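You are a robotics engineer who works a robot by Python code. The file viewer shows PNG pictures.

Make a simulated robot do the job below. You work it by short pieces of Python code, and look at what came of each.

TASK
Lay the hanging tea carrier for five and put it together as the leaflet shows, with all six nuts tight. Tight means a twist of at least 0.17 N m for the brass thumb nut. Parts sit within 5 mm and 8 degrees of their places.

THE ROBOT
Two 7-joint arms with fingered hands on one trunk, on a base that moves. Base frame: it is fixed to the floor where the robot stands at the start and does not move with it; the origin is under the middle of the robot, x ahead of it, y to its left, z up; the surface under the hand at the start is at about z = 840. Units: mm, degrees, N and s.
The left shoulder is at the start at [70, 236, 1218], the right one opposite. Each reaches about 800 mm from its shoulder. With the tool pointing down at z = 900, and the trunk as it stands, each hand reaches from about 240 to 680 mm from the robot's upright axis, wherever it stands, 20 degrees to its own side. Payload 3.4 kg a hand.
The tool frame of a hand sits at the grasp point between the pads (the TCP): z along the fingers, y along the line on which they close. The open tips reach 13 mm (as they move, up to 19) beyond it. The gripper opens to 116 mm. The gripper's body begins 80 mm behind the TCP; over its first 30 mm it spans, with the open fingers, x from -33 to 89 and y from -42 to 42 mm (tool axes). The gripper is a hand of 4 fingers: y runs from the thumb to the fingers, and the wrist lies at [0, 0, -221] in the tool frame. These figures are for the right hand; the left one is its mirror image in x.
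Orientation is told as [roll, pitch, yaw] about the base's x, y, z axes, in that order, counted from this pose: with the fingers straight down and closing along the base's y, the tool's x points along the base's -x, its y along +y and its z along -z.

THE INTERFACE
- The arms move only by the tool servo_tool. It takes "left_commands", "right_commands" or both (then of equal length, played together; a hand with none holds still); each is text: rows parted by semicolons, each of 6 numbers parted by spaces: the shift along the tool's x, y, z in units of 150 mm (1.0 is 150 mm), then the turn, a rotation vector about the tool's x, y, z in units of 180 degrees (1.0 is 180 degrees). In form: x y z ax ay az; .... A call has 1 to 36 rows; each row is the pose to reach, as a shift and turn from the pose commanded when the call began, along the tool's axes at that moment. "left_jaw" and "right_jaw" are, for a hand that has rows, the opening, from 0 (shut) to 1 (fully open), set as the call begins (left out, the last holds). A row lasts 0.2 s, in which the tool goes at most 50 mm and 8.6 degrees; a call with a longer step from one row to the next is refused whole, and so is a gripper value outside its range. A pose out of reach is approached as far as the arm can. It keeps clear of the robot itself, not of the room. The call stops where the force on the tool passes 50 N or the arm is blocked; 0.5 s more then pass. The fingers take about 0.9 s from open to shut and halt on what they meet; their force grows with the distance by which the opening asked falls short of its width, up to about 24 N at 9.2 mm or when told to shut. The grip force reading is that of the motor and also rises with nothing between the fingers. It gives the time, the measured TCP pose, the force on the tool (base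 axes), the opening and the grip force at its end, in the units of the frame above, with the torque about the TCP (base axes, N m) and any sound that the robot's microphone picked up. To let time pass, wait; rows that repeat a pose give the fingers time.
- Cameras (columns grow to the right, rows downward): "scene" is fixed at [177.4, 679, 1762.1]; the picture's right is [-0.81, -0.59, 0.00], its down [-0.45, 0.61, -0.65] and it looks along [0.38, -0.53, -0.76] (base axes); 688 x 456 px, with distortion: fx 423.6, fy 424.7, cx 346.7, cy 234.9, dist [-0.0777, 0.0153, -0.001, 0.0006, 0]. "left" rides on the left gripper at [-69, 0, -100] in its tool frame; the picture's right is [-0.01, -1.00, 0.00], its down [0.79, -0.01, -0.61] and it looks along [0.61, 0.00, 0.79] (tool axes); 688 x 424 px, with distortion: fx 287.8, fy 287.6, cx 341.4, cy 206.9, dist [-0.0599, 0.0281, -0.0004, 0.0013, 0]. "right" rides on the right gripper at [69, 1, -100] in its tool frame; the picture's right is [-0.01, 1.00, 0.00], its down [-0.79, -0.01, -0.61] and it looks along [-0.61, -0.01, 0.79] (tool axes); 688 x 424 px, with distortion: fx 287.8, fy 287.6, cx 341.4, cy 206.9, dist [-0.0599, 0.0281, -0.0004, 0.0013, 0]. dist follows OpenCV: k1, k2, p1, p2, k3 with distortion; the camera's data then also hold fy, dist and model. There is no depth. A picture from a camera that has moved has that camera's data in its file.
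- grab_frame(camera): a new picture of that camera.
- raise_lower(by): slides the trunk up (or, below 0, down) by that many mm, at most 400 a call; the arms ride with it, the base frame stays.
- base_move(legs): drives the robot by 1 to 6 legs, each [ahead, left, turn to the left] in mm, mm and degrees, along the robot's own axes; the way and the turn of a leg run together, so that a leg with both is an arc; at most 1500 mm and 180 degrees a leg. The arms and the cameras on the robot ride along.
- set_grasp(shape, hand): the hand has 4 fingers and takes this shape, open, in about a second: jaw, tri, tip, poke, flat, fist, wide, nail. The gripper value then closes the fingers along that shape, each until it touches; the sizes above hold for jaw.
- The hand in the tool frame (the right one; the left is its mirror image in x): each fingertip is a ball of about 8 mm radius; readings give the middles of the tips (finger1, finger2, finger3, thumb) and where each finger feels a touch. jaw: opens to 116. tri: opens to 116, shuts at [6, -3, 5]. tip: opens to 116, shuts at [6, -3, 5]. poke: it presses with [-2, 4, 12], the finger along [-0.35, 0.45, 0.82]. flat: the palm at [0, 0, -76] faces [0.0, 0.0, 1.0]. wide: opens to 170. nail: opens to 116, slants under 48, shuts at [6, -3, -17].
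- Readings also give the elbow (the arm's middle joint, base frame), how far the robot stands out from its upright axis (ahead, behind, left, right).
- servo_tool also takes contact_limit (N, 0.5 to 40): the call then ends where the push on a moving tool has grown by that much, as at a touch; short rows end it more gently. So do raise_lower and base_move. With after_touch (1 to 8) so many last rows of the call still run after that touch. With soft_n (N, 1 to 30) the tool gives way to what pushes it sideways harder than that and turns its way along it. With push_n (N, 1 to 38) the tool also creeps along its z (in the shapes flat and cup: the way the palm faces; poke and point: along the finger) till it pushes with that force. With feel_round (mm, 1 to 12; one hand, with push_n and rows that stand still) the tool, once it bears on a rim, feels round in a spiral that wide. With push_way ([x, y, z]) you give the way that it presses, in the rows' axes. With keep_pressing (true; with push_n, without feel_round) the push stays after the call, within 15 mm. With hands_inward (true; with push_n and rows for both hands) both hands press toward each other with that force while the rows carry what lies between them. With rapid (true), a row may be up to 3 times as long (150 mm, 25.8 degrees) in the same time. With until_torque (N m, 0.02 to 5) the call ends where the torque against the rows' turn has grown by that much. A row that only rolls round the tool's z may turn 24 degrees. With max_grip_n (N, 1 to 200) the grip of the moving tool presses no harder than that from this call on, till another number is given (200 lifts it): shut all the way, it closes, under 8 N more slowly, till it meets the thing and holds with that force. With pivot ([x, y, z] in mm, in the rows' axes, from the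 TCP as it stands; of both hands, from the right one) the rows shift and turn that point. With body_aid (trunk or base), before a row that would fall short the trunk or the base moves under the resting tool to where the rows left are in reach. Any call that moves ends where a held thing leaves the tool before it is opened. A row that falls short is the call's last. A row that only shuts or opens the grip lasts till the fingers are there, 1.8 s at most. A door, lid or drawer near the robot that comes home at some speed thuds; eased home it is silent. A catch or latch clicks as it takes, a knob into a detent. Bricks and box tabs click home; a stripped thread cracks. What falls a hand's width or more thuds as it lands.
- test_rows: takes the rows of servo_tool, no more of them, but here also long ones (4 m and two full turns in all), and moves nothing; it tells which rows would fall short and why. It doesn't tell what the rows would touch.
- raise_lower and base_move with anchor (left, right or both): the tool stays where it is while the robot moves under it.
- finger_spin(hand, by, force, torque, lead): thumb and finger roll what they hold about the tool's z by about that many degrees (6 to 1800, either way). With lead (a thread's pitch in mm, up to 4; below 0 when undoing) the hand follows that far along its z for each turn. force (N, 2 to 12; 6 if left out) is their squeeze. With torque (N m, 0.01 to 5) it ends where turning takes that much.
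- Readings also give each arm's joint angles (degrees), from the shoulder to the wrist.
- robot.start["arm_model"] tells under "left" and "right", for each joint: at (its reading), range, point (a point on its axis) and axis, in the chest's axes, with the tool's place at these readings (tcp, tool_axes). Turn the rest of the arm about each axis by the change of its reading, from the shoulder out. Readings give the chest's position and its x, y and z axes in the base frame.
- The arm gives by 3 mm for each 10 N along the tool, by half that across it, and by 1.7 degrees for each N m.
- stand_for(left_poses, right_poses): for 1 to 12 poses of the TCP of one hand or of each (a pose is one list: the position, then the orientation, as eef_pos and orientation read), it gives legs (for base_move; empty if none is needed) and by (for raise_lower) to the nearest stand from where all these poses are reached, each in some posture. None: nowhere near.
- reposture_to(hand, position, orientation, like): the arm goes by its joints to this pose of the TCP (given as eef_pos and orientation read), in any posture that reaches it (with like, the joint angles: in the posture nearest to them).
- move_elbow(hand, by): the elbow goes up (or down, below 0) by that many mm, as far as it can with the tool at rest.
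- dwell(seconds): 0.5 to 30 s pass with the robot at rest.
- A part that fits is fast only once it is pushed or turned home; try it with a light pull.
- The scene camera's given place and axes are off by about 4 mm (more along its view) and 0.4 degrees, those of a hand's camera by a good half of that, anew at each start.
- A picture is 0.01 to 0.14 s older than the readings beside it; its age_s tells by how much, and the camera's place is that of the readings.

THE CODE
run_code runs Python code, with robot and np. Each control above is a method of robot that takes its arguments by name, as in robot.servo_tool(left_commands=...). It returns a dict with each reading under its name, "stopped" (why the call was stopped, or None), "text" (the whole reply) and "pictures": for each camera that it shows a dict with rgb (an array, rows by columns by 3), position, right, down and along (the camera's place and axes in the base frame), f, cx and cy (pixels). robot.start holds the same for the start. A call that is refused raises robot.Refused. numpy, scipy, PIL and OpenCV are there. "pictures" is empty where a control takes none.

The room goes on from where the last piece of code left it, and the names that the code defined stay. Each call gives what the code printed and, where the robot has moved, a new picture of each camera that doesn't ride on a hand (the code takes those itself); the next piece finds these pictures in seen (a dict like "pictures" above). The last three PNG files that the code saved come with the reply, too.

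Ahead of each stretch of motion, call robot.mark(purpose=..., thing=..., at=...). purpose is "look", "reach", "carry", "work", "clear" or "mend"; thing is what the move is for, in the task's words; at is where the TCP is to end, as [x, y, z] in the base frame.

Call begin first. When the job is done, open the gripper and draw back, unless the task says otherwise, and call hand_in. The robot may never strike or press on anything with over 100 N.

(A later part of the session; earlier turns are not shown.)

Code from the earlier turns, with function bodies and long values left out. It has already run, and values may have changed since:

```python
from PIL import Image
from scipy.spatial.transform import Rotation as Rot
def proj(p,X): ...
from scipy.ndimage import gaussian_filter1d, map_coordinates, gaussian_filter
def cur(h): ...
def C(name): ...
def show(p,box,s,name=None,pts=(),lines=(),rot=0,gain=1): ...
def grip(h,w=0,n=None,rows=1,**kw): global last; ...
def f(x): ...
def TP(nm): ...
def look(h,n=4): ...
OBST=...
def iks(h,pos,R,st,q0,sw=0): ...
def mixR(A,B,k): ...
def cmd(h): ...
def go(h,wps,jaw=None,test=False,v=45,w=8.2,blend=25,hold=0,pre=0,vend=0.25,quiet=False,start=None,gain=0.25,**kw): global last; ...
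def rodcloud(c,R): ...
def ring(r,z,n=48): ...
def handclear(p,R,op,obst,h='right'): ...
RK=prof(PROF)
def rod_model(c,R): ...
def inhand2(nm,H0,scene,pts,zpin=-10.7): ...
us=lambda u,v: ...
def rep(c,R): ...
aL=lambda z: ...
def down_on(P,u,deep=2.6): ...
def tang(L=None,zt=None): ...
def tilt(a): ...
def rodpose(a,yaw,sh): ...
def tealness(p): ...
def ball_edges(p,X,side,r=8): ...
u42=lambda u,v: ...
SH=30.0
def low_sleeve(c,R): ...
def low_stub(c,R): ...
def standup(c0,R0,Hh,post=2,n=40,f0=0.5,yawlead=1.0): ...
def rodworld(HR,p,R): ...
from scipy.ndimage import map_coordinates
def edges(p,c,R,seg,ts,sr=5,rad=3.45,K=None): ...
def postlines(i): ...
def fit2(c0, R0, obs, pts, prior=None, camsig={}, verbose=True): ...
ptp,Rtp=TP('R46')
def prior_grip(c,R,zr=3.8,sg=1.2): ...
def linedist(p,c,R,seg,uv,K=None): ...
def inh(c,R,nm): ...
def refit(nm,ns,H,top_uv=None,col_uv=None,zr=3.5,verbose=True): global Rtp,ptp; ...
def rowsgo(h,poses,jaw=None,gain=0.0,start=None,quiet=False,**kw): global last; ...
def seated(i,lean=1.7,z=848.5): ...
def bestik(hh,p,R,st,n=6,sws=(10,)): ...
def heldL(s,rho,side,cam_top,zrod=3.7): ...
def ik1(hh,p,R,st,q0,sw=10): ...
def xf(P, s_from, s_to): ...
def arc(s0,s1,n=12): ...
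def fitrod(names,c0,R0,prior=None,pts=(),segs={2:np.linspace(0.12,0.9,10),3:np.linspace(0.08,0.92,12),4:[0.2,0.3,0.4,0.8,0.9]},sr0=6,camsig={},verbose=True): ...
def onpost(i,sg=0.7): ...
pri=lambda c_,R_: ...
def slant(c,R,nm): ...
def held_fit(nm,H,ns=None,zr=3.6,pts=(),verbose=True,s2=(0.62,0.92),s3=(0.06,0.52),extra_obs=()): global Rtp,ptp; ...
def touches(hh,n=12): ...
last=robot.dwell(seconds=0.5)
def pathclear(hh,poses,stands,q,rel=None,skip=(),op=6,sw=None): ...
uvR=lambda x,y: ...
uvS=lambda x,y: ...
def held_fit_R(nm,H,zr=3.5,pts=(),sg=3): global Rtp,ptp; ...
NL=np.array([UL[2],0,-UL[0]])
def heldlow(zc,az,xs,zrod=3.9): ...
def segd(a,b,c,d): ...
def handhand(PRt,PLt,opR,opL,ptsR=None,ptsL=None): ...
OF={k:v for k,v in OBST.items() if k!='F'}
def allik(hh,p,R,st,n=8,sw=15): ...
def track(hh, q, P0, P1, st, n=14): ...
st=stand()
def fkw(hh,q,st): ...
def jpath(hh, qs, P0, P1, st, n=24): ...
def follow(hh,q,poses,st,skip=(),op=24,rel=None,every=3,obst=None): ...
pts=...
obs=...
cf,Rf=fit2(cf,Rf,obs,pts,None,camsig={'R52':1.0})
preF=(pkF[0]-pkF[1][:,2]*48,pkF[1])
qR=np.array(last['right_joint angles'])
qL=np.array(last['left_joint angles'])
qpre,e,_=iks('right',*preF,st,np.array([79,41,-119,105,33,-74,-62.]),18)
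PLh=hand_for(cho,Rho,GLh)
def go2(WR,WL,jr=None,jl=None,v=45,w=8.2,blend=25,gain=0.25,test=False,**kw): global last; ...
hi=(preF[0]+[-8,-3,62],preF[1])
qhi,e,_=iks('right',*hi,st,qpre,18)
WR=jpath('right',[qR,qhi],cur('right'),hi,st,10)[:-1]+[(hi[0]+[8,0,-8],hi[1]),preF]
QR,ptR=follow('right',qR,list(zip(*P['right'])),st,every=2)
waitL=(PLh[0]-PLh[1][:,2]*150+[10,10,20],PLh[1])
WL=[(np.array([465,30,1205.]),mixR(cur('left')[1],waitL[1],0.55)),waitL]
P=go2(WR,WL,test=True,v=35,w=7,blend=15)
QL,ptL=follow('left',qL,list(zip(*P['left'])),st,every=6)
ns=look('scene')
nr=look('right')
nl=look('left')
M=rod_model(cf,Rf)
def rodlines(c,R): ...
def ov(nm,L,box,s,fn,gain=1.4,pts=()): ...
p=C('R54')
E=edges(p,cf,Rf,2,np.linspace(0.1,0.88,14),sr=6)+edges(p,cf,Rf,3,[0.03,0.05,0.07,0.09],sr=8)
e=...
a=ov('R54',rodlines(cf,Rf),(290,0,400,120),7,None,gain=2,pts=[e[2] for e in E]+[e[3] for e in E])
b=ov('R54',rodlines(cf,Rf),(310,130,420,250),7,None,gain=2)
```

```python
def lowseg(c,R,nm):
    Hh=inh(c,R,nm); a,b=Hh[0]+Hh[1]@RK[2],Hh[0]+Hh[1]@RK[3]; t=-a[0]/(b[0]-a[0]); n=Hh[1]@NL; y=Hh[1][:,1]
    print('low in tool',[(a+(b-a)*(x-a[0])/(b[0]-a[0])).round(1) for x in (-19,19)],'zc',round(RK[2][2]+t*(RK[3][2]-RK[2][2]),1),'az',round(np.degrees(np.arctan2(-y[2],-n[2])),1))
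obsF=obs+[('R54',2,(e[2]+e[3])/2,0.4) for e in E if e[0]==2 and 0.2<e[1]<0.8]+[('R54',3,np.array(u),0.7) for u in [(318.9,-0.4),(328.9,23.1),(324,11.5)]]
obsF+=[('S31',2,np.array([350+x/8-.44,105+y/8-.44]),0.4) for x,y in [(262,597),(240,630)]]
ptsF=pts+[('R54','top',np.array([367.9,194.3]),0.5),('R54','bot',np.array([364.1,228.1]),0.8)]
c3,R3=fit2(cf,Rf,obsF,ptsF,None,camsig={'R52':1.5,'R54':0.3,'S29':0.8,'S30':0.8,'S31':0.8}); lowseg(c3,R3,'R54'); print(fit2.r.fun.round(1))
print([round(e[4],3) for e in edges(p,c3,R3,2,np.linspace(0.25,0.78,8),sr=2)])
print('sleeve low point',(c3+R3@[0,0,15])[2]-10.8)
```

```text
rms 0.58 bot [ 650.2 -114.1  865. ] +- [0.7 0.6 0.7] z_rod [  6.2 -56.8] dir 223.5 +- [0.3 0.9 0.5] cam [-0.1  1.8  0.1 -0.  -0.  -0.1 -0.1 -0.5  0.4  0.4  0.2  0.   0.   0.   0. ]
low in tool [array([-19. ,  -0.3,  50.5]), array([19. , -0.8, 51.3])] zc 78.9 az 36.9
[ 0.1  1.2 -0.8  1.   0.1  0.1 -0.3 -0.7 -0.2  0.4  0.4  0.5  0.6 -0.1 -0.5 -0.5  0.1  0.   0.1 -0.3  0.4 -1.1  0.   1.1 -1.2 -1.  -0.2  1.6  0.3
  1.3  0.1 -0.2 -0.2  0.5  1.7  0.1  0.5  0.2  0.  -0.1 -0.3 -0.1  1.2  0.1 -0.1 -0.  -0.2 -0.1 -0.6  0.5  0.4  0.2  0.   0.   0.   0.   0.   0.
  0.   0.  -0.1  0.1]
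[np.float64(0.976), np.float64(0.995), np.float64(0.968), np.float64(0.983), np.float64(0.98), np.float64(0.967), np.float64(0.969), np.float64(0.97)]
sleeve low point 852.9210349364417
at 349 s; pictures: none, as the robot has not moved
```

```python
h='right'; cf,Rf=c3,R3; OBST['F']=rodcloud(cf,Rf)
pc,Rc=cmd(h); pm,Rm=TP('R54'); tgt=(pm+Rm@[0,-0.5,47.2]+0.5*(cur(h)[0]-pm),Rc)
print(handclear(*tgt,18,OF))
r=go(h,[tgt],v=12,jaw=18,contact_limit=3,start=TP('R54'))
nr=look('right'); print(nr); lowseg(cf,Rf,nr)
p=C(nr); E2=edges(p,cf,Rf,2,np.linspace(0.1,0.9,17),sr=5)+edges(p,cf,Rf,3,[0.03,0.05,0.07,0.09],sr=8)
for e in E2: print(e[0],round(e[1],2),((e[2]+e[3])/2).round(1),round(e[4],3),round(e[5]))
ov(nr,rodlines(cf,Rf),(260,0,440,330),4,'a.png',gain=1.8,pts=[e[2] for e in E2]+[e[3] for e in E2]); print(last['right_fingertips'])
```

```text
[(15, 'hub', 'dist'), (20, 'nutA', 'dist'), (23, 'mat', 'dist')]
t 351.8 stopped None base [104.6, -296.6, 35.0] chest z 1320.1
right [652.5, -196.5, 901.4] [-43.3, 3.6, 94.1] F [-0.4, 0.3, 0.0] T [0.0, 0.0, -0.02] w 16.8 g 0.0 q [55.9, 41.4, -96.8, 100.6, 14.5, -82.0, -71.0]
  err [ 0.73 -0.78  1.03]
R55
low in tool [array([-19. ,   1.1,   3.7]), array([19. ,  0.6,  4.5])] zc 79.4 az 36.9
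2 0.1 [347.4 265.1] 1.111 28
2 0.15 [346.3 258. ] 0.965 34
2 0.2 [346.2 250.5] 0.966 25
2 0.25 [346.3 242.7] 0.967 21
2 0.3 [345.8 234.6] 0.973 14
2 0.35 [345.4 226. ] 0.971 21
2 0.4 [345.5 217.1] 0.975 21
2 0.45 [345.5 207.6] 0.972 19
2 0.5 [345.1 197.8] 0.987 21
2 0.55 [344.8 187.4] 0.968 19
2 0.6 [344.5 176.4] 0.986 23
2 0.65 [344.1 164.9] 1.02 25
2 0.7 [344.4 152.8] 0.947 16
2 0.75 [344. 140.] 0.944 14
2 0.8 [343.  126.4] 0.968 12
2 0.85 [342.5 112.2] 0.972 15
2 0.9 [342.4  97.1] 1.017 13
3 0.03 [337.6  54.8] 0.973 22
3 0.05 [334.8  48.4] 0.984 20
3 0.07 [332.1  41.6] 1.002 13
3 0.09 [328.4  34.9] 0.949 12
[[19.0, 17.1, 4.9], [-18.4, 17.3, 4.1], [-18.8, -16.7, 5.0], [18.8, -16.4, 4.6]]
at 352 s; pictures: scene, a.png
```

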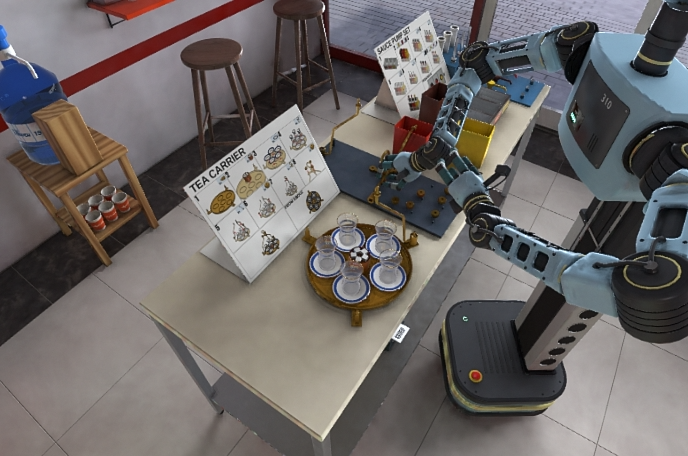

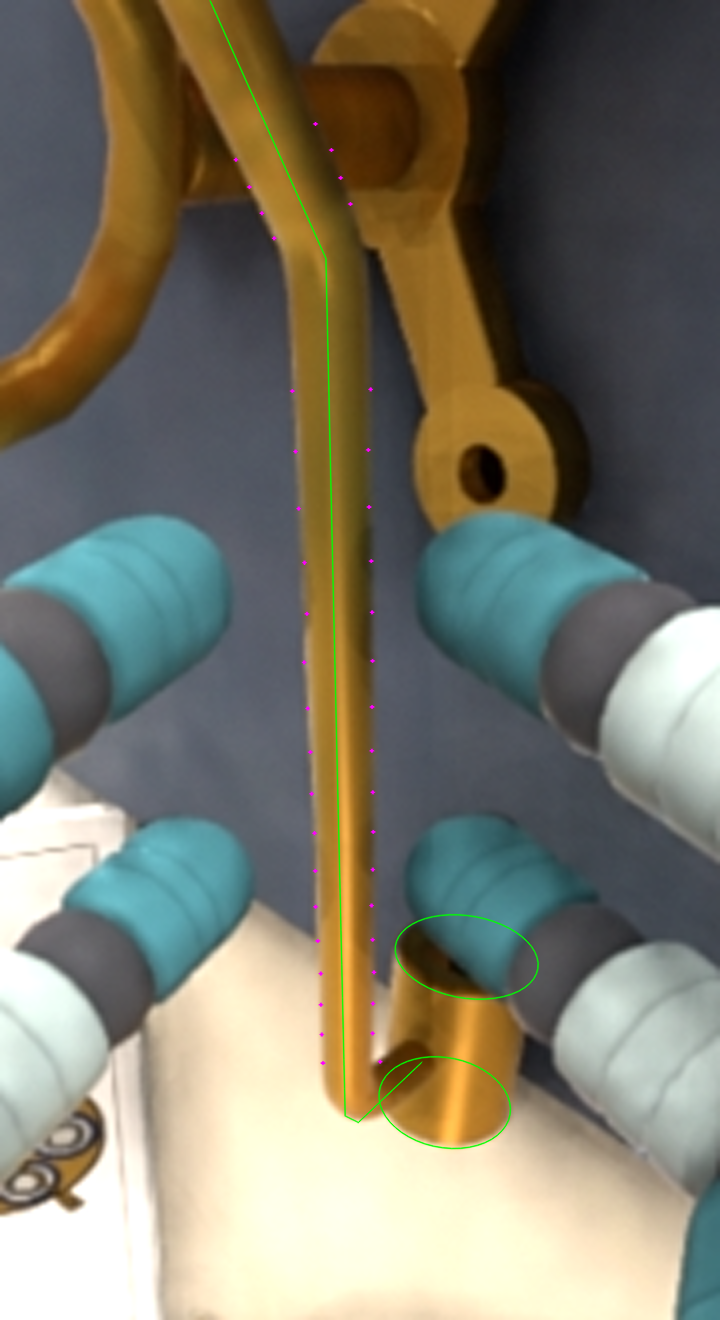

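```python
pc,Rc=cmd(h); pb=cur(h)[0]
r=rowsgo(h,[(pc+Rc@[0,0.3,0.9],Rc)])
r=grip(h,0,n=18,rows=2); print(tang(),Rc.T@(cur(h)[0]-pb))
def tz(hh=None):
    hh=hh or h; T_=last.get(hh+'_touch')
    if not T_: print('no touch'); return
    A=[t for t in T_ if t is not None]; print(hh,'touch z at -x',[t[2] for t in A if t[0]<0],'at +x',[t[2] for t in A if t[0]>0],'mean',round(np.mean([t[2] for t in A]),2),'w',last[hh+'_grip_width'],'g',last[hh+'_finger_force'])
tz()
nr=look('right'); print(nr); ov(nr,rodlines(cf,Rf),(260,0,440,330),3,'a.png',gain=1.8)
```

```text
t 352.4 stopped None base [104.6, -296.6, 35.0] chest z 1320.1
right [653.6, -196.3, 900.7] [-43.3, 3.6, 94.1] F [-0.1, 0.0, -0.4] T [0.0, -0.01, -0.02] w 16.8 g 0.2 q [55.8, 41.2, -96.8, 100.3, 14.4, -81.8, -70.9]
  err [ 1.25 -0.36  0.93]
t 353.9 stopped None base [104.6, -296.6, 35.0] chest z 1320.1
right [653.7, -196.4, 900.2] [-43.3, 3.6, 94.1] F [-0.7, -0.1, -1.1] T [-0.02, 0.02, 0.01] w 1.3 g 18.4 q [55.7, 41.2, -96.8, 100.3, 14.4, -81.8, -70.9]
  tips [[18.8, 9.8, 4.8], [-19.2, 8.3, 3.6], [-19.4, -8.3, 4.1], [18.6, -6.8, 5.4]] {'right_touch': [[18.3, 4.0, 2.8], [-19.2, 4.2, 3.1], [-18.5, -3.0, 3.8], [17.2, -1.9, 2.6]]}
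[(-19, -5), (-7, 0), (-3, 10), (-30, -16)] [-0.09 -0.06  1.7 ]
right touch z at -x [3.1, 3.8] at +x [2.8, 2.6] mean 3.08 w 1.3 g 18.4
R56
at 354 s; pictures: scene, a.png
```

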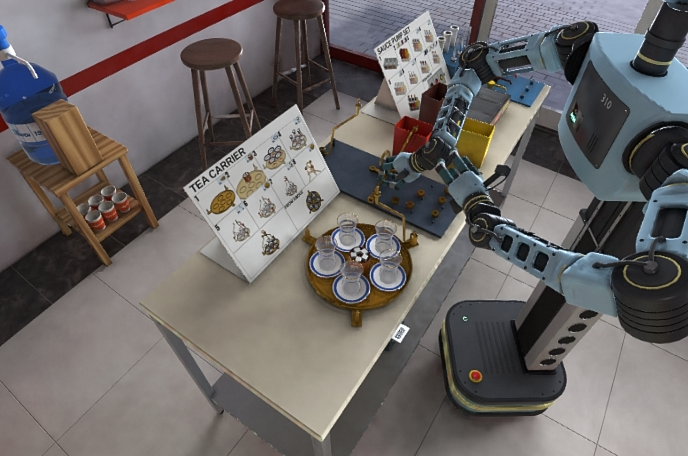

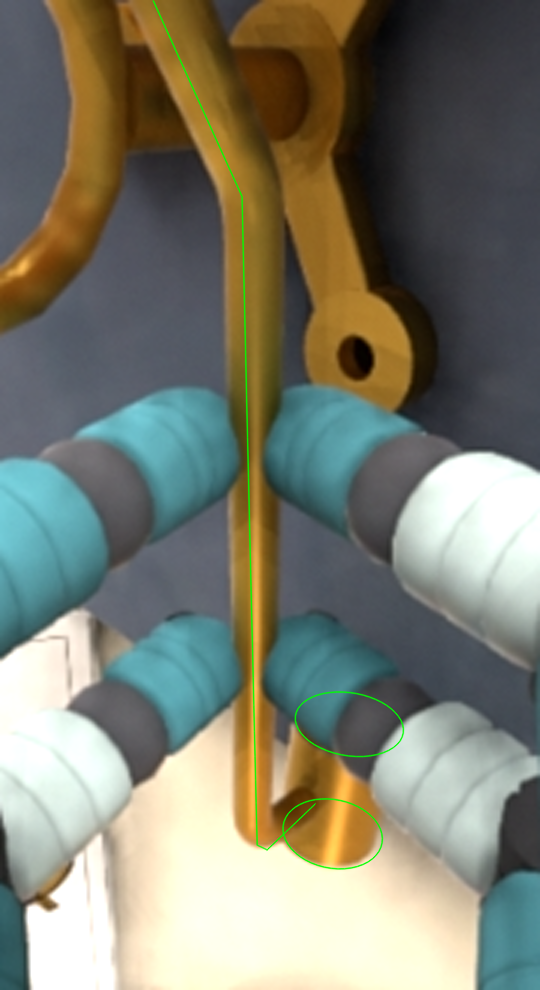

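```python
def sleeve_edges(p,c,R,zs,sr=4):
    K=np.array([[0,0,0],[0,0,SH]],float); return edges(p,c,R,0,np.array(zs)/SH,sr=sr,rad=10.8,K=K)
show(C('R56'),(330,235,400,300),12,'a.png',gain=1.5)
show(C('R55'),(330,235,400,300),12,'b.png',gain=1.5)
ns=look('scene'); a=show(C('S31'),(395,115,425,150),16,None,gain=1.5); b=show(C(ns),(395,115,425,150),16,None,gain=1.5); c_=show(C('S31'),(360,175,390,210),16,None,gain=1.5); d=show(C(ns),(360,175,390,210),16,None,gain=1.5)
Image.fromarray(np.vstack([np.hstack([a,b]),np.hstack([c_,d])])).save('c.png')
p=C('R56'); E3=edges(p,cf,Rf,2,np.r_[0.05,0.09,0.13,0.17,0.21,0.42,0.47,0.52,0.72,0.78,0.84],sr=6)+edges(p,cf,Rf,3,[0.03,0.05,0.07,0.09],sr=8)
for e in E3: print(e[0],round(e[1],2),((e[2]+e[3])/2).round(1),round(e[4],3),round(e[5]),round(linedist(p,cf,Rf,e[0],(e[2]+e[3])/2),1))
```

```text
2 0.05 [344.2 274.7] 1.006 29 -0.8
2 0.09 [343.9 269.2] 1.004 39 -1.1
2 0.13 [343.8 263.6] 0.987 44 -1.0
2 0.17 [343.9 257.8] 0.969 43 -0.8
2 0.21 [343.9 251.7] 0.952 31 -0.6
2 0.42 [344.  215.9] 0.849 13 0.4
2 0.47 [344.9 206.2] 0.944 15 1.5
2 0.52 [344.4 196. ] 1.009 22 1.2
2 0.72 [337.1 149.8] 1.031 11 -4.9
2 0.78 [344.5 133.7] 0.964 21 2.7
2 0.84 [344.  116.6] 0.99 11 2.5
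3 0.03 [340.   54.1] 1.012 31 3.8
3 0.05 [337.4  47.4] 1.039 14 4.1
3 0.07 [334.5  40.6] 1.033 13 4.2
3 0.09 [331.4  33.5] 1.039 12 4.3
at 354 s; pictures: a.png, b.png, c.png
```

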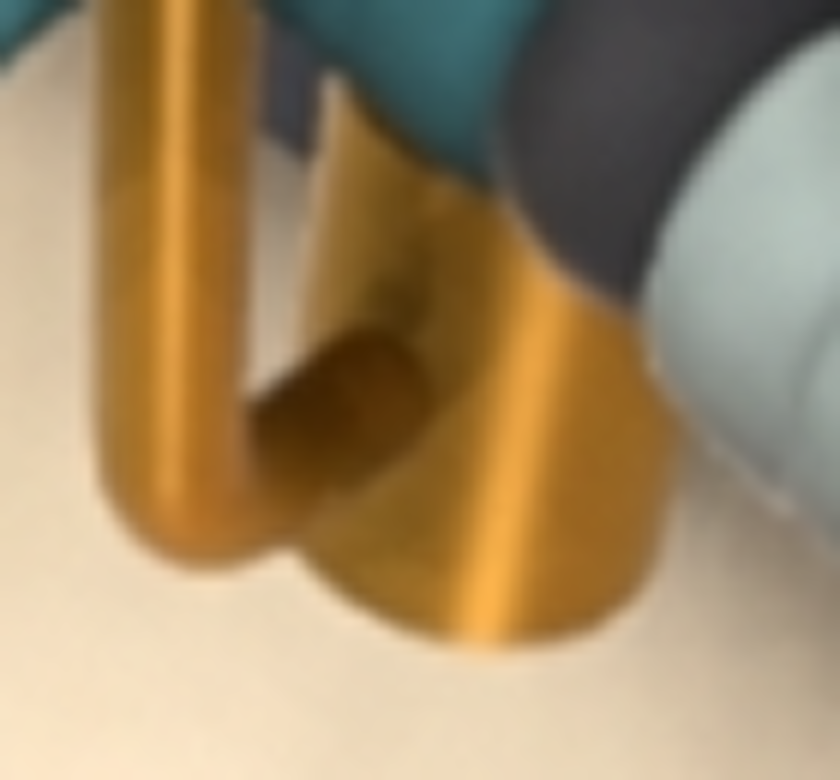

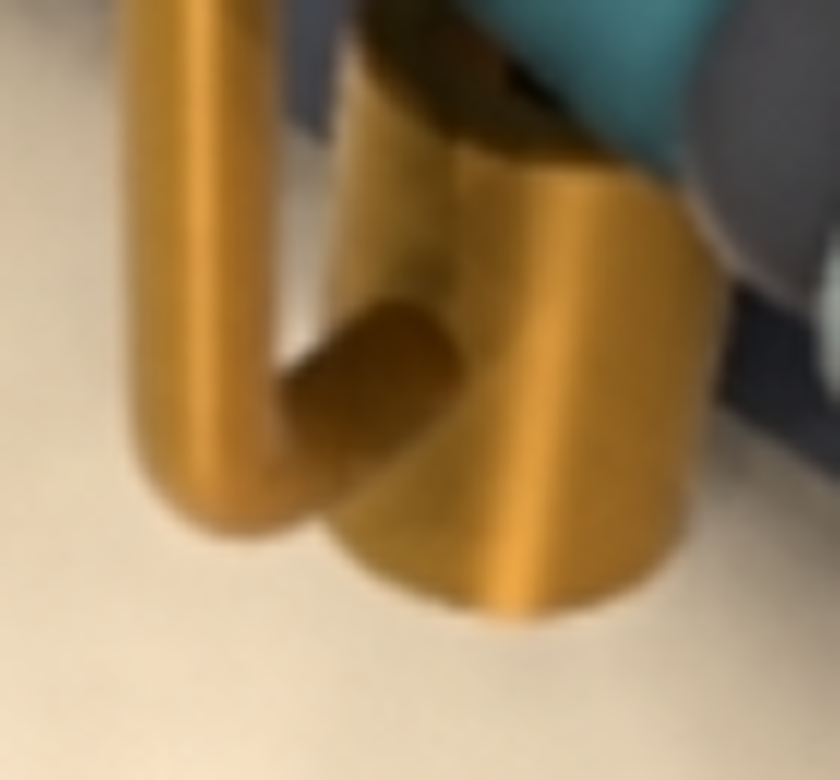

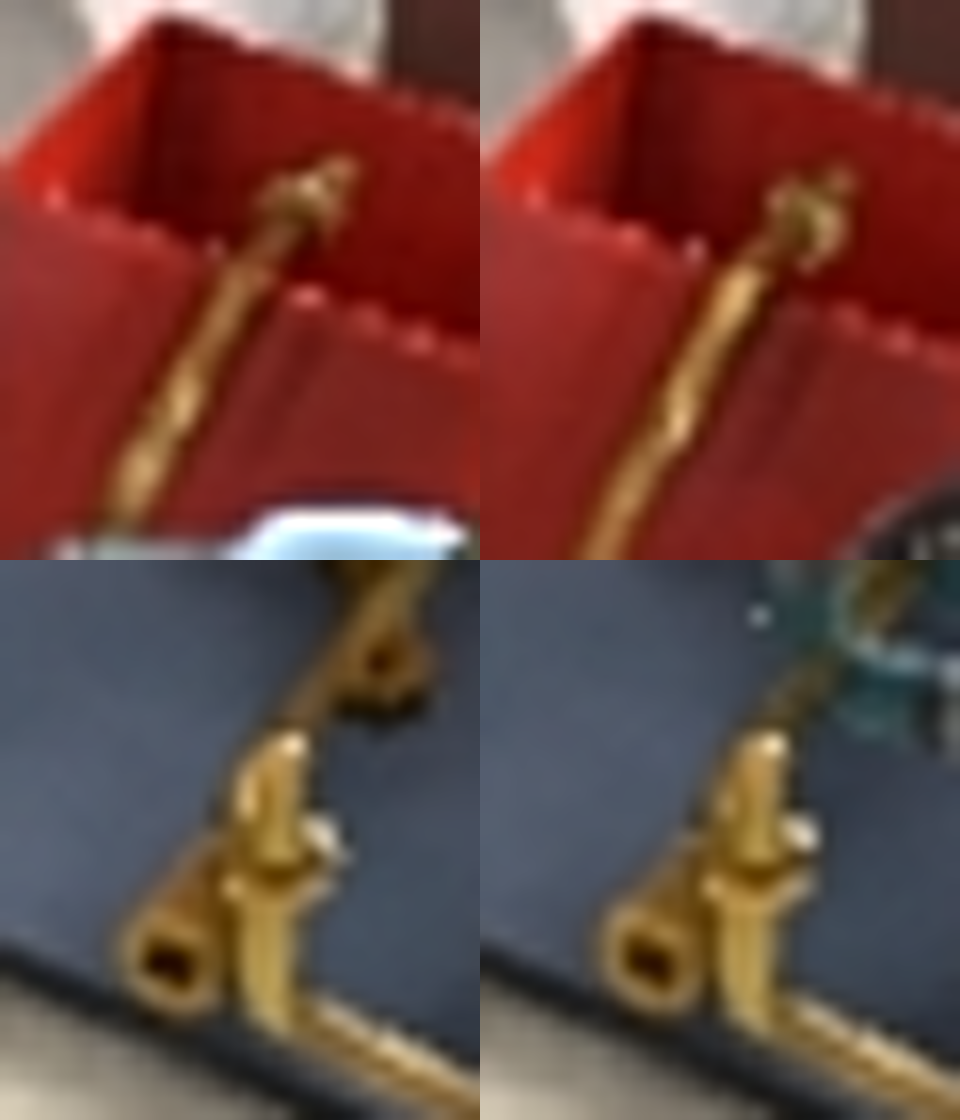

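```python
pc,Rc=cmd(h); pb=cur(h)[0]
r=rowsgo(h,[(pc+Rc@[0,0,-0.5],Rc),(pc+Rc@[0,0,-0.9],Rc)],jaw=10); print(Rc.T@(cur(h)[0]-pb))
r=grip(h,0,n=16,rows=2); print(tang(),Rc.T@(cur(h)[0]-pb)); tz()
nr=look('right'); print(nr); ov(nr,rodlines(cf,Rf),(260,0,440,330),3,'a.png',gain=1.8)
```

```text
t 355.0 stopped None base [104.6, -296.6, 35.0] chest z 1320.1
right [653.1, -194.8, 900.3] [-43.3, 3.6, 94.1] F [-1.1, 1.0, -0.8] T [0.01, 0.0, -0.03] w 8.1 g 0.1 q [55.8, 41.3, -96.8, 100.5, 14.5, -81.9, -70.9]
  err [ 1.37  1.14 -0.12]
[-1.63  0.21 -0.48]
t 356.2 stopped None base [104.6, -296.6, 35.0] chest z 1320.1
right [653.0, -194.7, 900.1] [-43.3, 3.5, 94.1] F [-0.1, -0.2, 0.1] T [0.03, 0.02, -0.02] w 4.1 g 15.8 q [55.8, 41.4, -96.8, 100.5, 14.4, -81.8, -70.9]
  tips [[19.5, 9.6, 5.0], [-18.4, 8.2, 4.1], [-19.4, -8.9, 3.8], [19.6, -7.6, 3.5]] {'right_touch': [[18.8, 5.6, 5.5], [-17.7, 3.3, 5.3], [-19.6, -4.5, 5.8], [17.9, -1.4, 3.7]]}
[(7, -10), (14, 8), (24, -3), (2, -15)] [-1.75  0.41 -0.4 ]
right touch z at -x [5.3, 5.8] at +x [5.5, 3.7] mean 5.08 w 4.1 g 15.8
R57
at 356 s; pictures: scene, a.png
```

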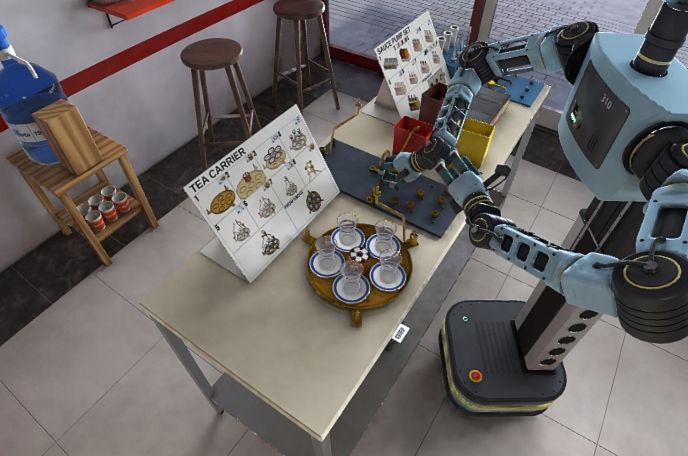

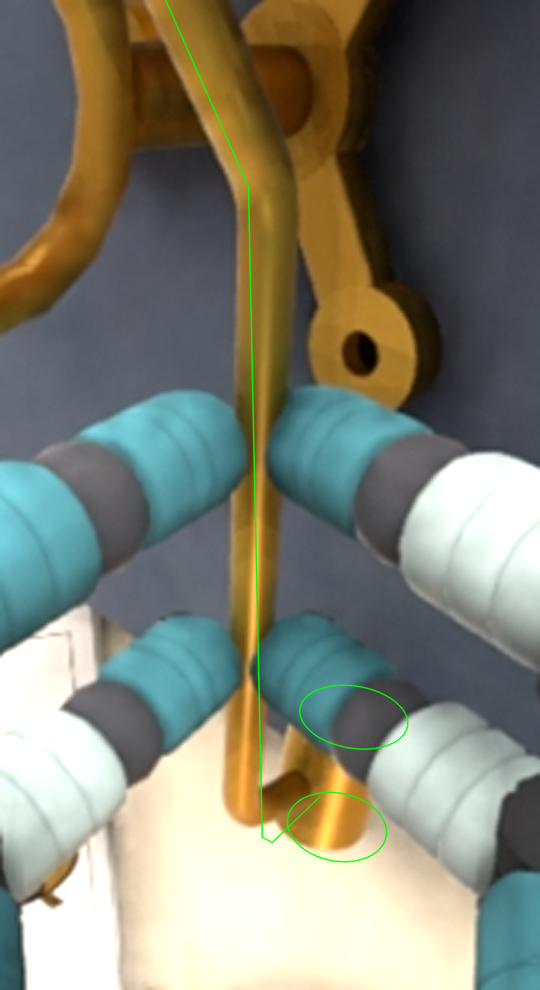

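```python
pc,Rc=cmd(h); pb=cur(h)[0]
Rn=Rc@Rot.from_rotvec([0,np.radians(1.3),0]).as_matrix()   # -x pair goes deeper
print(Rc.T@Rn@[-19,0,0])
r=rowsgo(h,[(pc+Rc@[0,0,0.8],mixR(Rc,Rn,0.5)),(pc+Rc@[0,0,1.6],Rn)],jaw=10); print(Rc.T@(cur(h)[0]-pb))
nr=look('right'); print(nr)
ims=[show(C(k),(310,20,400,300),4,None,gain=1.8) for k in ('R55','R56','R57',nr)]
im=np.hstack(ims)
for y in range(0,im.shape[0],80): im[y,::6]=(0,255,0)
Image.fromarray(im).save('a.png')
```

```text
[-19.    -0.     0.43]
t 357.0 stopped None base [104.6, -296.6, 35.0] chest z 1320.1
right [652.9, -195.9, 898.3] [-43.1, 4.2, 93.0] F [-0.7, 0.4, 0.3] T [-0.01, 0.0, 0.02] w 8.2 g 0.1 q [55.7, 40.4, -96.5, 99.4, 15.2, -82.8, -71.0]
  err [ 0.07  0.04 -0.96]
[1.07 1.42 1.24]
R58
at 357 s; pictures: scene, a.png
```

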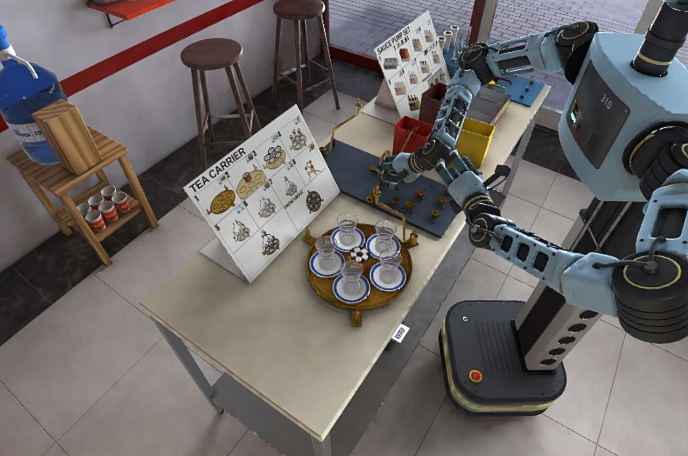

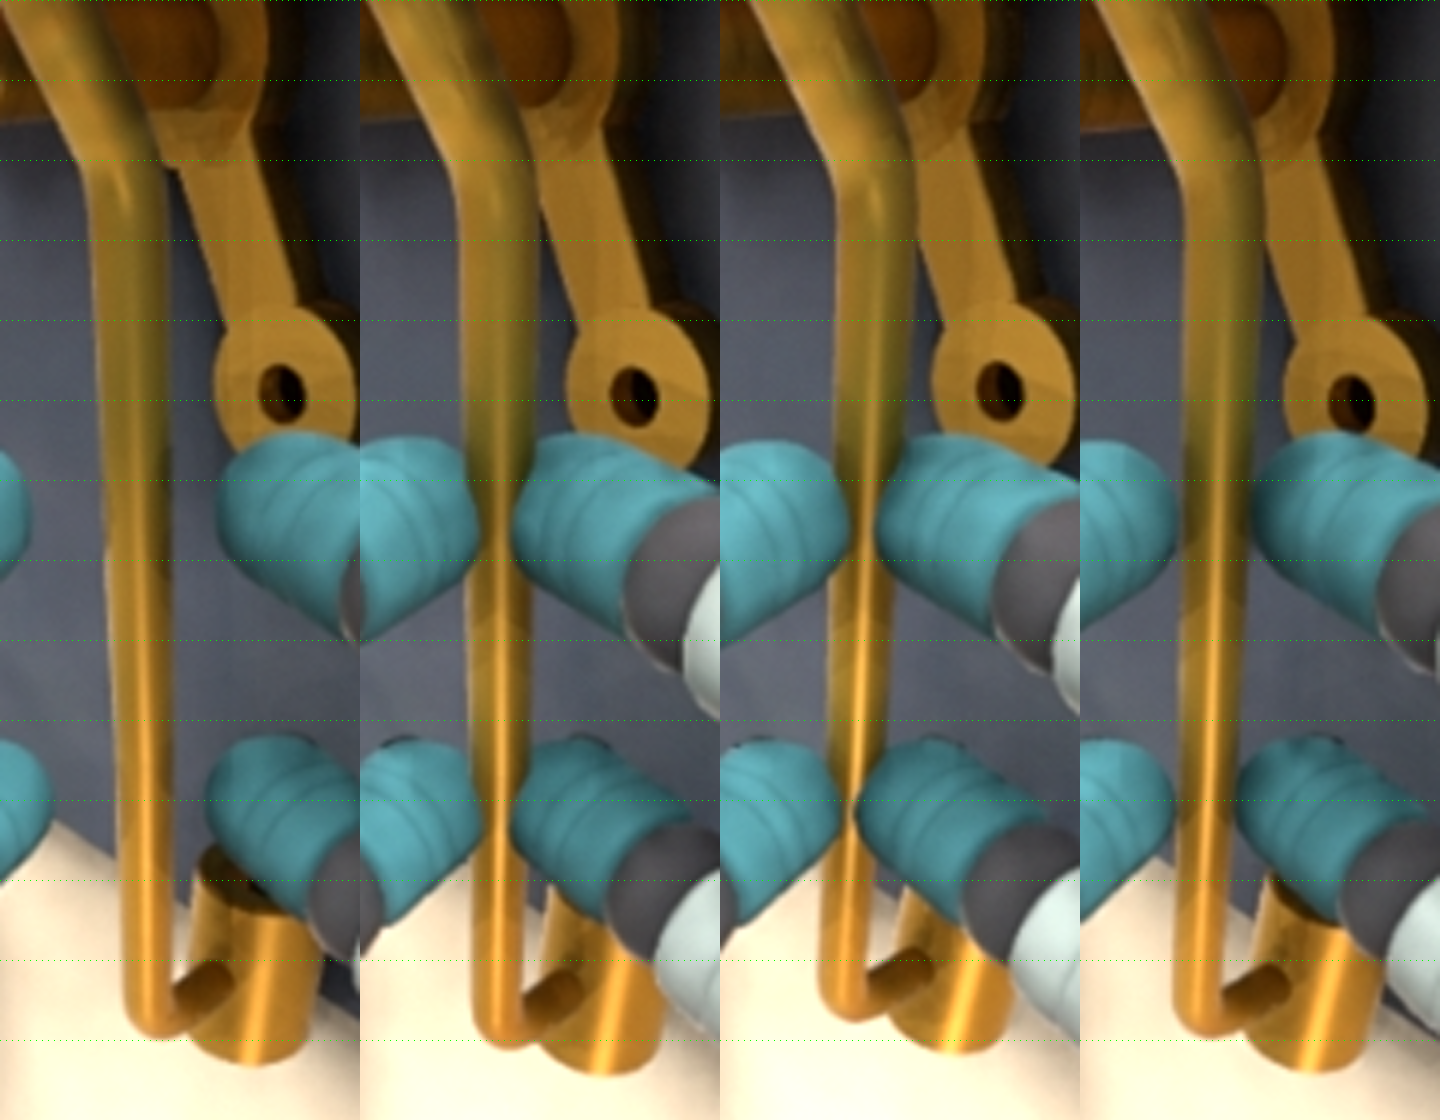

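```python
pc,Rc=cmd(h); pb=cur(h)[0]
Rn=Rc@Rot.from_rotvec([0,np.radians(0.5),np.radians(1.5)]).as_matrix()
r=rowsgo(h,[(pc+Rc@[0,0,0.9],Rn)]); print(Rc.T@(cur(h)[0]-pb))
r=grip(h,0,n=7,rows=2); print(tang(),Rc.T@(cur(h)[0]-pb)); tz()
nr=look('right'); print(nr)
ims=[show(C(k),(310,20,400,300),4,None,gain=1.8) for k in ('R56','R57','R58',nr)]
im=np.hstack(ims)
for y in range(0,im.shape[0],80): im[y,::6]=(0,255,0)
Image.fromarray(im).save('a.png')
```

```text
t 357.8 stopped None base [104.6, -296.6, 35.0] chest z 1320.1
right [653.8, -196.9, 898.3] [-43.3, 3.7, 91.6] F [0.6, 0.2, 1.4] T [0.02, 0.02, 0.03] w 9.9 g 0.0 q [55.4, 40.1, -96.1, 98.9, 15.2, -83.3, -69.8]
  err [ 0.35 -0.94 -0.3 ]
[ 1.04 -0.56  0.64]
t 358.9 stopped None base [104.6, -296.6, 35.0] chest z 1320.1
right [653.8, -197.3, 897.3] [-43.4, 3.9, 91.7] F [0.0, 0.2, 1.0] T [0.07, 0.05, 0.0] w 6.3 g 7.1 q [55.4, 40.0, -96.2, 98.8, 15.2, -83.3, -69.8]
  tips [[18.7, 6.6, 3.1], [-18.8, 8.0, 4.1], [-18.6, -8.9, 4.2], [18.1, -10.6, 4.0]] {'right_touch': [[17.7, 2.7, 3.5], [-19.9, 2.3, 2.2], [-18.2, -4.4, 2.2], [18.2, -4.9, 2.6]]}
[(6, -14), (-18, -11), (-24, 5), (-14, 1)] [1.36 0.16 1.37]
right touch z at -x [2.2, 2.2] at +x [3.5, 2.6] mean 2.62 w 6.3 g 7.1
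R59
at 359 s; pictures: scene, a.png
```

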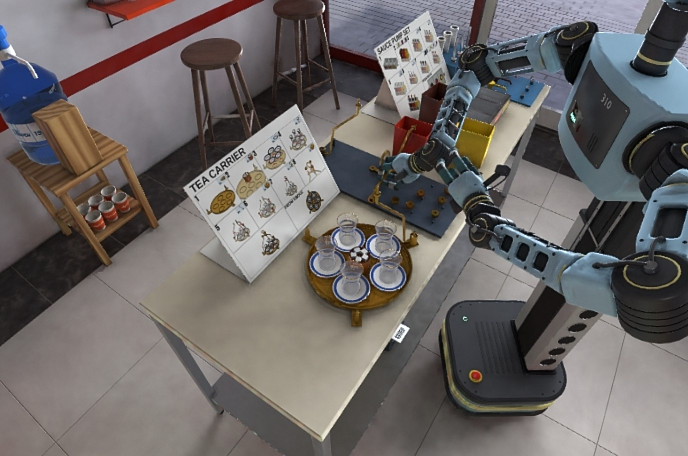

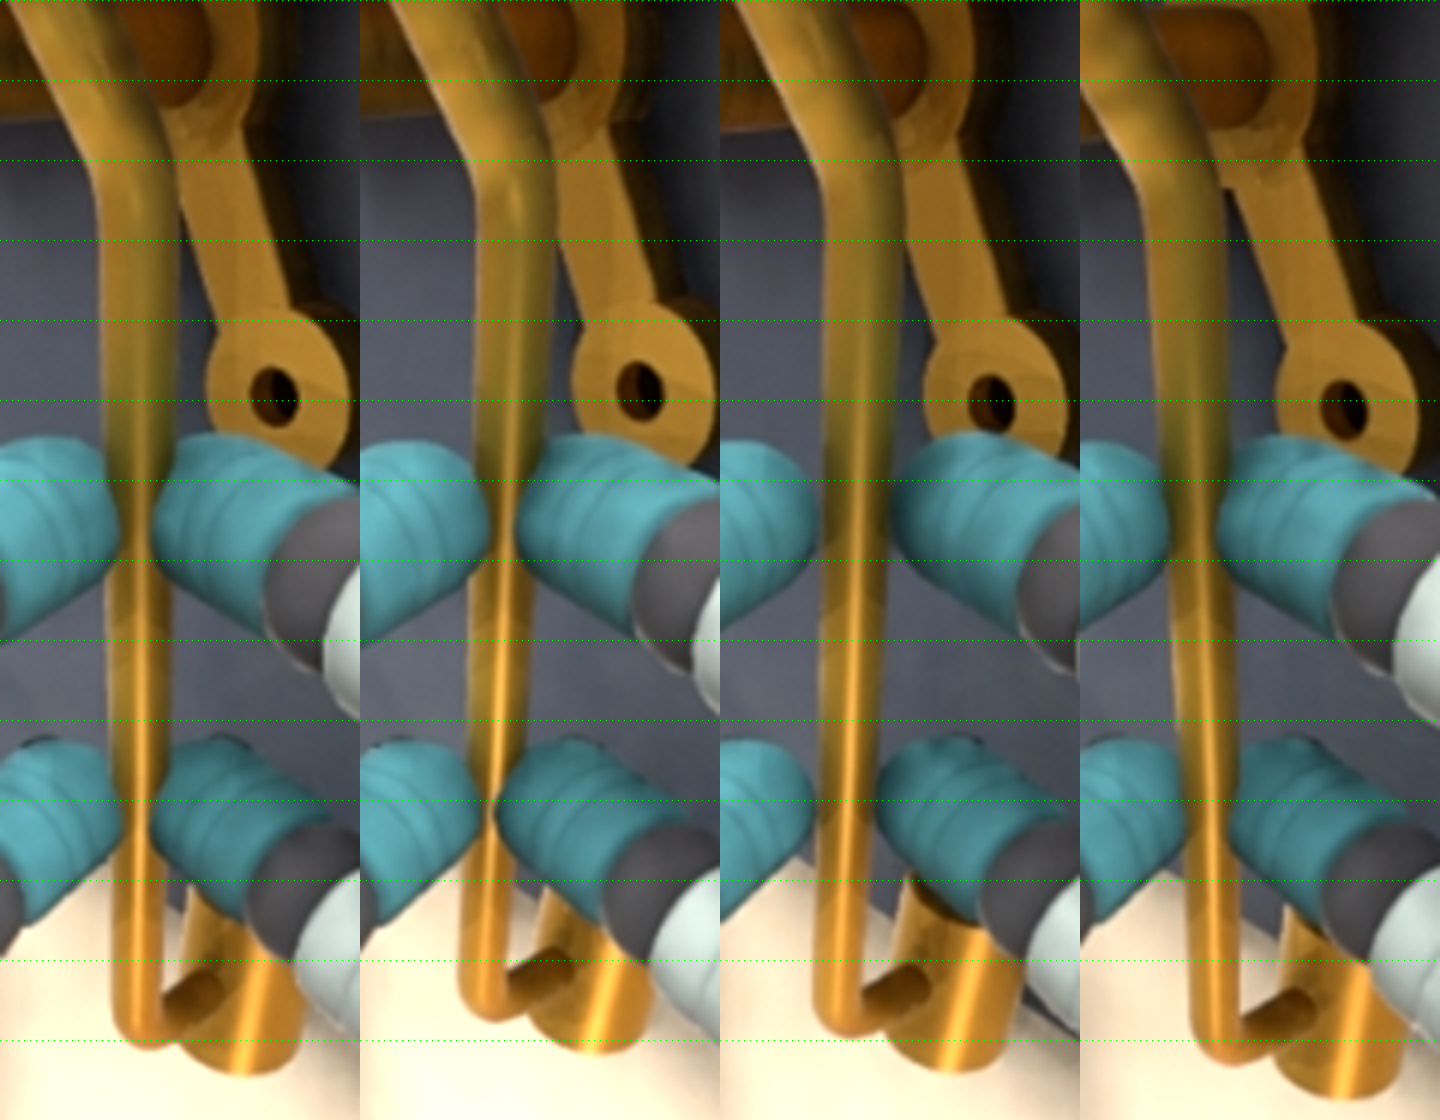

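```python
def lowfit(nm,H,zr=3.5,sg=3,ts=np.r_[0.05,0.09,0.13,0.17,0.21,0.45,0.5,0.74,0.78,0.82,0.86],pts=(),verbose=True):
    global ptp,Rtp
    ptp,Rtp=TP(nm); c,R=rodworld(H,ptp,Rtp); p=C(nm); KS=np.array([[0,0,0],[0,0,SH]],float)
    def pri(c,R):
        a,b=Rtp.T@(c+R@RK[2]-ptp),Rtp.T@(c+R@RK[3]-ptp); r=[((a+(b-a)*(xx-a[0])/(b[0]-a[0]))[2]-zr)/sg for xx in (-19,19)]
        d=R@[0,0,1]
        for X,uv,n in SIL:   # outline of the sleeve's lower rim and of the stub's bend
            r.append((((proj(p,c+X@R.T)-uv)@n).max())/0.35)
        return r
    im=p.get('flt',p['rgb']).astype(float); sph_=np.array([[np.cos(a)*np.cos(b),np.sin(a)*np.cos(b),np.sin(b)] for a in np.linspace(0,6.28,36) for b in np.linspace(-1.5,1.5,19)])
    RIM=np.vstack([ring(10.8,0.6),ring(10.2,0)]); BEND=np.vstack([q+3.42*sph_ for q in (RK[1]+[-0.5,0,0],(RK[1]+RK[2])/2+[0.45,0,-0.45],RK[2]+[0,0,0.5])])
    for it in range(3):
        sr=(8,3,2)[it]; SIL=[]
        for X,angs in ((RIM,(25,45,65,85,105,125)),(BEND,(95,120,145))):
            U=proj(p,c+X@R.T)
            for a in angs:
                n=np.array([np.cos(np.radians(a)),np.sin(np.radians(a))]); u=U[(U@n).argmax()]; s=np.arange(-sr,sr,0.1); q=u+s[:,None]*n
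                P=np.stack([map_coordinates(im[...,k],[q[:,1],q[:,0]],order=3) for k in range(3)],1); g=np.linalg.norm(gaussian_filter1d(P,4,axis=0,order=1),axis=1)*10
                if g.max()>8: SIL.append((X,q[g.argmax()],n))
        E=edges(p,c,R,2,ts,sr=sr)+edges(p,c,R,3,[0.03,0.05,0.07,0.09,0.11,0.13],sr=sr*1.3)
        obs=[(nm,e[0],(e[2]+e[3])/2,0.4) for e in E if e[5]>9 and 0.9<e[4]<1.09]
        c,R=fit2(c,R,obs,list(pts),pri,camsig={nm:0.05},verbose=False)
    if verbose: print(nm,len(obs),len(SIL),'rms',np.sqrt(np.mean(fit2.r.fun**2)).round(2),end=' '); lowseg(c,R,nm)
    return c,R
pc,Rc=cmd(h); pb=cur(h)[0]
Rn=Rc@Rot.from_rotvec([0,np.radians(-1.0),np.radians(-2.0)]).as_matrix()
r=rowsgo(h,[(pc+[0,0,1.2],mixR(Rc,Rn,0.5)),(pc+[0,0,2.4],Rn),(pc+[0,0,2.4],Rn)],jaw=14); print(Rc.T@(cur(h)[0]-pb))
nr=look('right'); print(nr)
H0=inh(cf,Rf,'R55')
for k in ('R55','R56','R57','R58','R59',nr):
    c_,R_=lowfit(k,H0); print('     world',c_.round(1),(c_+R_@RK[3]).round(1))
ov(nr,rodlines(c_,R_),(280,0,420,310),4,'a.png',gain=1.8)
```

```text
t 359.8 stopped None base [104.6, -296.6, 35.0] chest z 1320.1
right [654.6, -197.6, 899.5] [-43.0, 4.7, 93.6] F [0.3, 0.3, 0.9] T [0.04, 0.02, 0.02] w 10.8 g 0.0 q [55.9, 40.8, -96.6, 99.8, 15.3, -82.6, -71.7]
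  err [ 1.15 -1.64 -1.5 ]
[ 0.47 -2.07 -1.04]
R60
R55 14 9 rms 2.22 low in tool [array([-19. ,   1.1,  23. ]), array([19. ,  0.1, 31.8])] zc 85.5 az 35.7
     world [ 651.9 -105.9  860.7] [ 681.3 -237.1  877. ]
R56 14 9 rms 2.16 low in tool [array([-19. ,   0.5,  18.9]), array([19. ,  0.4, 26.6])] zc 84.4 az 37.2
     world [ 652.8 -106.6  862. ] [ 678.1 -238.5  879. ]
R57 16 6 rms 0.71 low in tool [array([-19. ,   0.1,   4.2]), array([19. ,  1.9,  2.8])] zc 79.5 az 41.7
     world [ 655.2 -112.9  864.9] [ 655.8 -243.6  899.9]
R58 13 9 rms 2.06 low in tool [array([-19. ,  -0.7,  22. ]), array([19. ,  0.5, 29.5])] zc 85.3 az 42.4
     world [ 656.1 -105.7  860.3] [ 677.3 -238.5  875.8]
R59 17 6 rms 1.21 low in tool [array([-19. ,  -0.4,  11.4]), array([19. , -1. , 13.7])] zc 85.5 az 32.4
     world [ 661.1 -108.1  857.7] [ 667.  -239.5  889.6]
R60 13 9 rms 2.08 low in tool [array([-19. ,   0.2,  22.5]), array([19. ,  1.1, 31.1])] zc 85.4 az 43.9
     world [ 653.8 -107.5  859.9] [ 681.  -239.3  874.7]
at 360 s; pictures: scene, a.png
```

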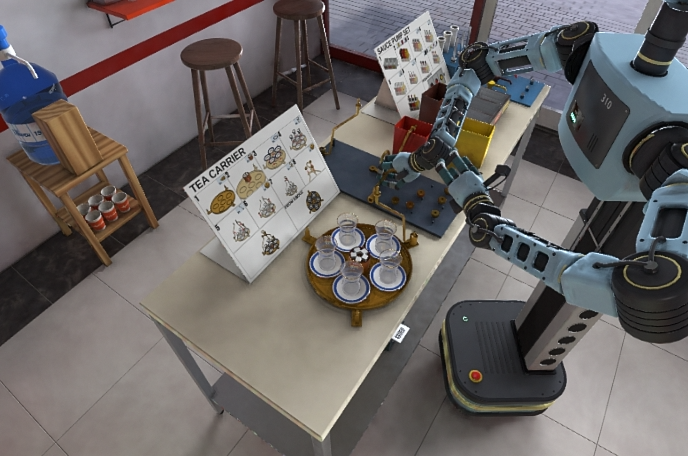

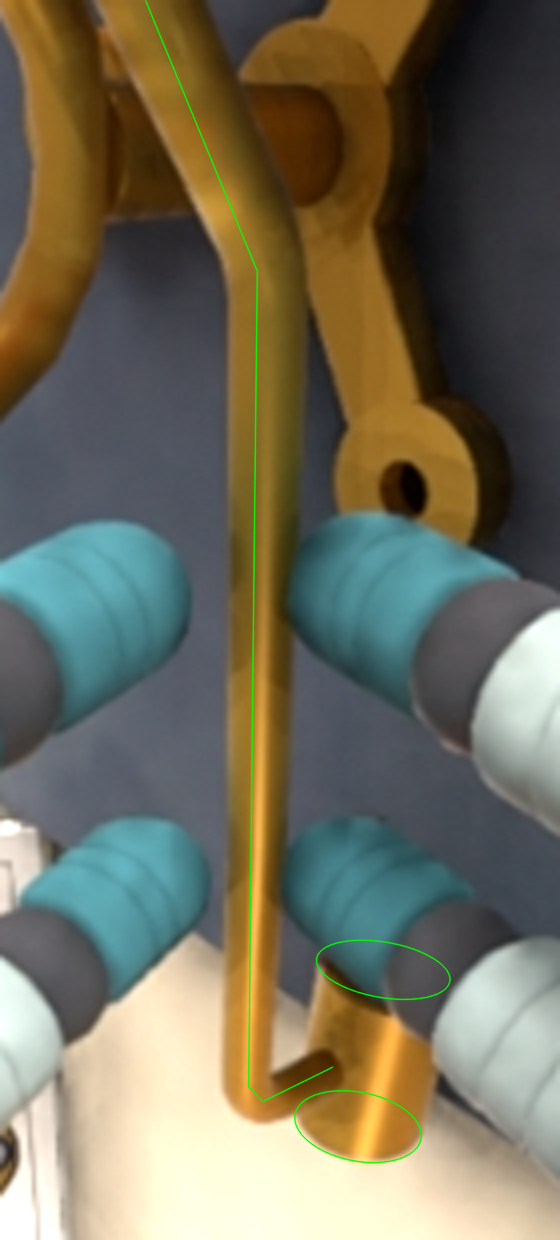

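```python
def prof_edge(p,u0,n,sr=6,wd=2):
    im=p.get('flt',p['rgb']).astype(float); n=np.array(n,float); t=np.array([-n[1],n[0]]); s=np.arange(-sr,sr,0.05); P=0
    for e in np.linspace(-wd,wd,5):
        q=np.array(u0)+s[:,None]*n+e*t; P=P+np.stack([map_coordinates(im[...,k],[q[:,1],q[:,0]],order=3) for k in range(3)],1)
    g=np.linalg.norm(gaussian_filter1d(P,10,axis=0,order=1),axis=1); return np.array(u0)+s[g.argmax()]*n
def lowfeat(nm,ub,vb):
    p=C(nm); b=prof_edge(p,(ub+3.5,vb),(0,1),5,1); s=prof_edge(p,(ub+28.5,vb+8),(0,1),5,2)
    A=[prof_edge(p,(ub-6,v),(1,0),4) for v in (255,262,269)]; return b,s,A
FE={}
for k,ub,vb in (('R55',346.3,279),('R56',344,282),('R57',340,275),('R58',338.5,279),('R59',343.5,286),('R60',341,280)):
    p=C(k); b,s,A=lowfeat(k,ub,vb)
    # left edges of the straight part and of the slant, which lie against the mat
    c_,R_=rodworld(H0,*TP(k)); E=edges(p,c_,R_,2,[0.74,0.78,0.82,0.86],sr=8); uk=np.mean([min(e[2][0],e[3][0]) for e in E if 0.9<e[4]<1.1])
    L1_=np.array([prof_edge(p,(uk,v),(1,0),4) for v in range(80,125,5)]); f1=np.polyfit(L1_[:,1],L1_[:,0],1)
    L2_=np.array([prof_edge(p,(np.polyval(f1,66)-0.45*(66-v),v),(1,0),5,0.3) for v in range(52,62,2)]); f2=np.polyfit(L2_[:,1],L2_[:,0]-0.45*L2_[:,1],0)
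    vk=(f1[1]-f2[0])/(0.45-f1[0]); FE[k]=(b[1],s[1],vk)
    print(k,'bend',b[1].round(2),'sleeve',s[1].round(2),'knee',vk.round(1),'left edge',np.mean(A,0)[0].round(1),np.polyval(f1,100).round(1),(L2_[:,0]-0.45*L2_[:,1]).round(1),'hand',TP(k)[0].round(1))
ims=[show(C(k),(310,20,400,300),4,None,gain=1.8) for k in ('R57','R58','R59','R60')]
im=np.hstack(ims)
for y in range(0,im.shape[0],80): im[y,::6]=(0,255,0)
Image.fromarray(im).save('a.png'); print(last['right_fingertips'],last.get('right_touch'))
```

```text
R55 bend 279.45 sleeve 285.85 knee 66.3 left edge 340.2 332.8 [301.1 301.2 301.4 301.3 301.5] hand [ 652.6 -196.4  900.9]
R56 bend 282.1 sleeve 288.45 knee 66.7 left edge 337.3 334.6 [303.4 303.3 303.4 303.5 303.6] hand [ 653.7 -196.3  899.3]
R57 bend 275.3 sleeve 283.1 knee 65.7 left edge 334.3 338.2 [308.6 308.6 308.9 309.  308.8] hand [ 653.6 -195.4  900.5]
R58 bend 279.3 sleeve 287.7 knee 67.5 left edge 332.6 335.2 [305.1 305.2 305.4 305.4 305.2] hand [ 652.9 -196.4  898.4]
R59 bend 286.15 sleeve 294.1 knee 74.7 left edge 336.6 328.7 [294.6 294.7 294.8 295.2 295.2] hand [ 654.3 -197.2  896.8]
R60 bend 280.35 sleeve 289.55 knee 69.3 left edge 335.2 336.5 [305.2 305.4 305.4 305.4 305.5] hand [ 654.7 -197.6  898.8]
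[[18.9, 11.9, 5.2], [-18.8, 11.7, 3.8], [-19.2, -13.5, 5.3], [17.8, -12.7, 4.1]] [[19.9, 4.0, 5.5], None, None, None]
at 360 s; pictures: a.png
```

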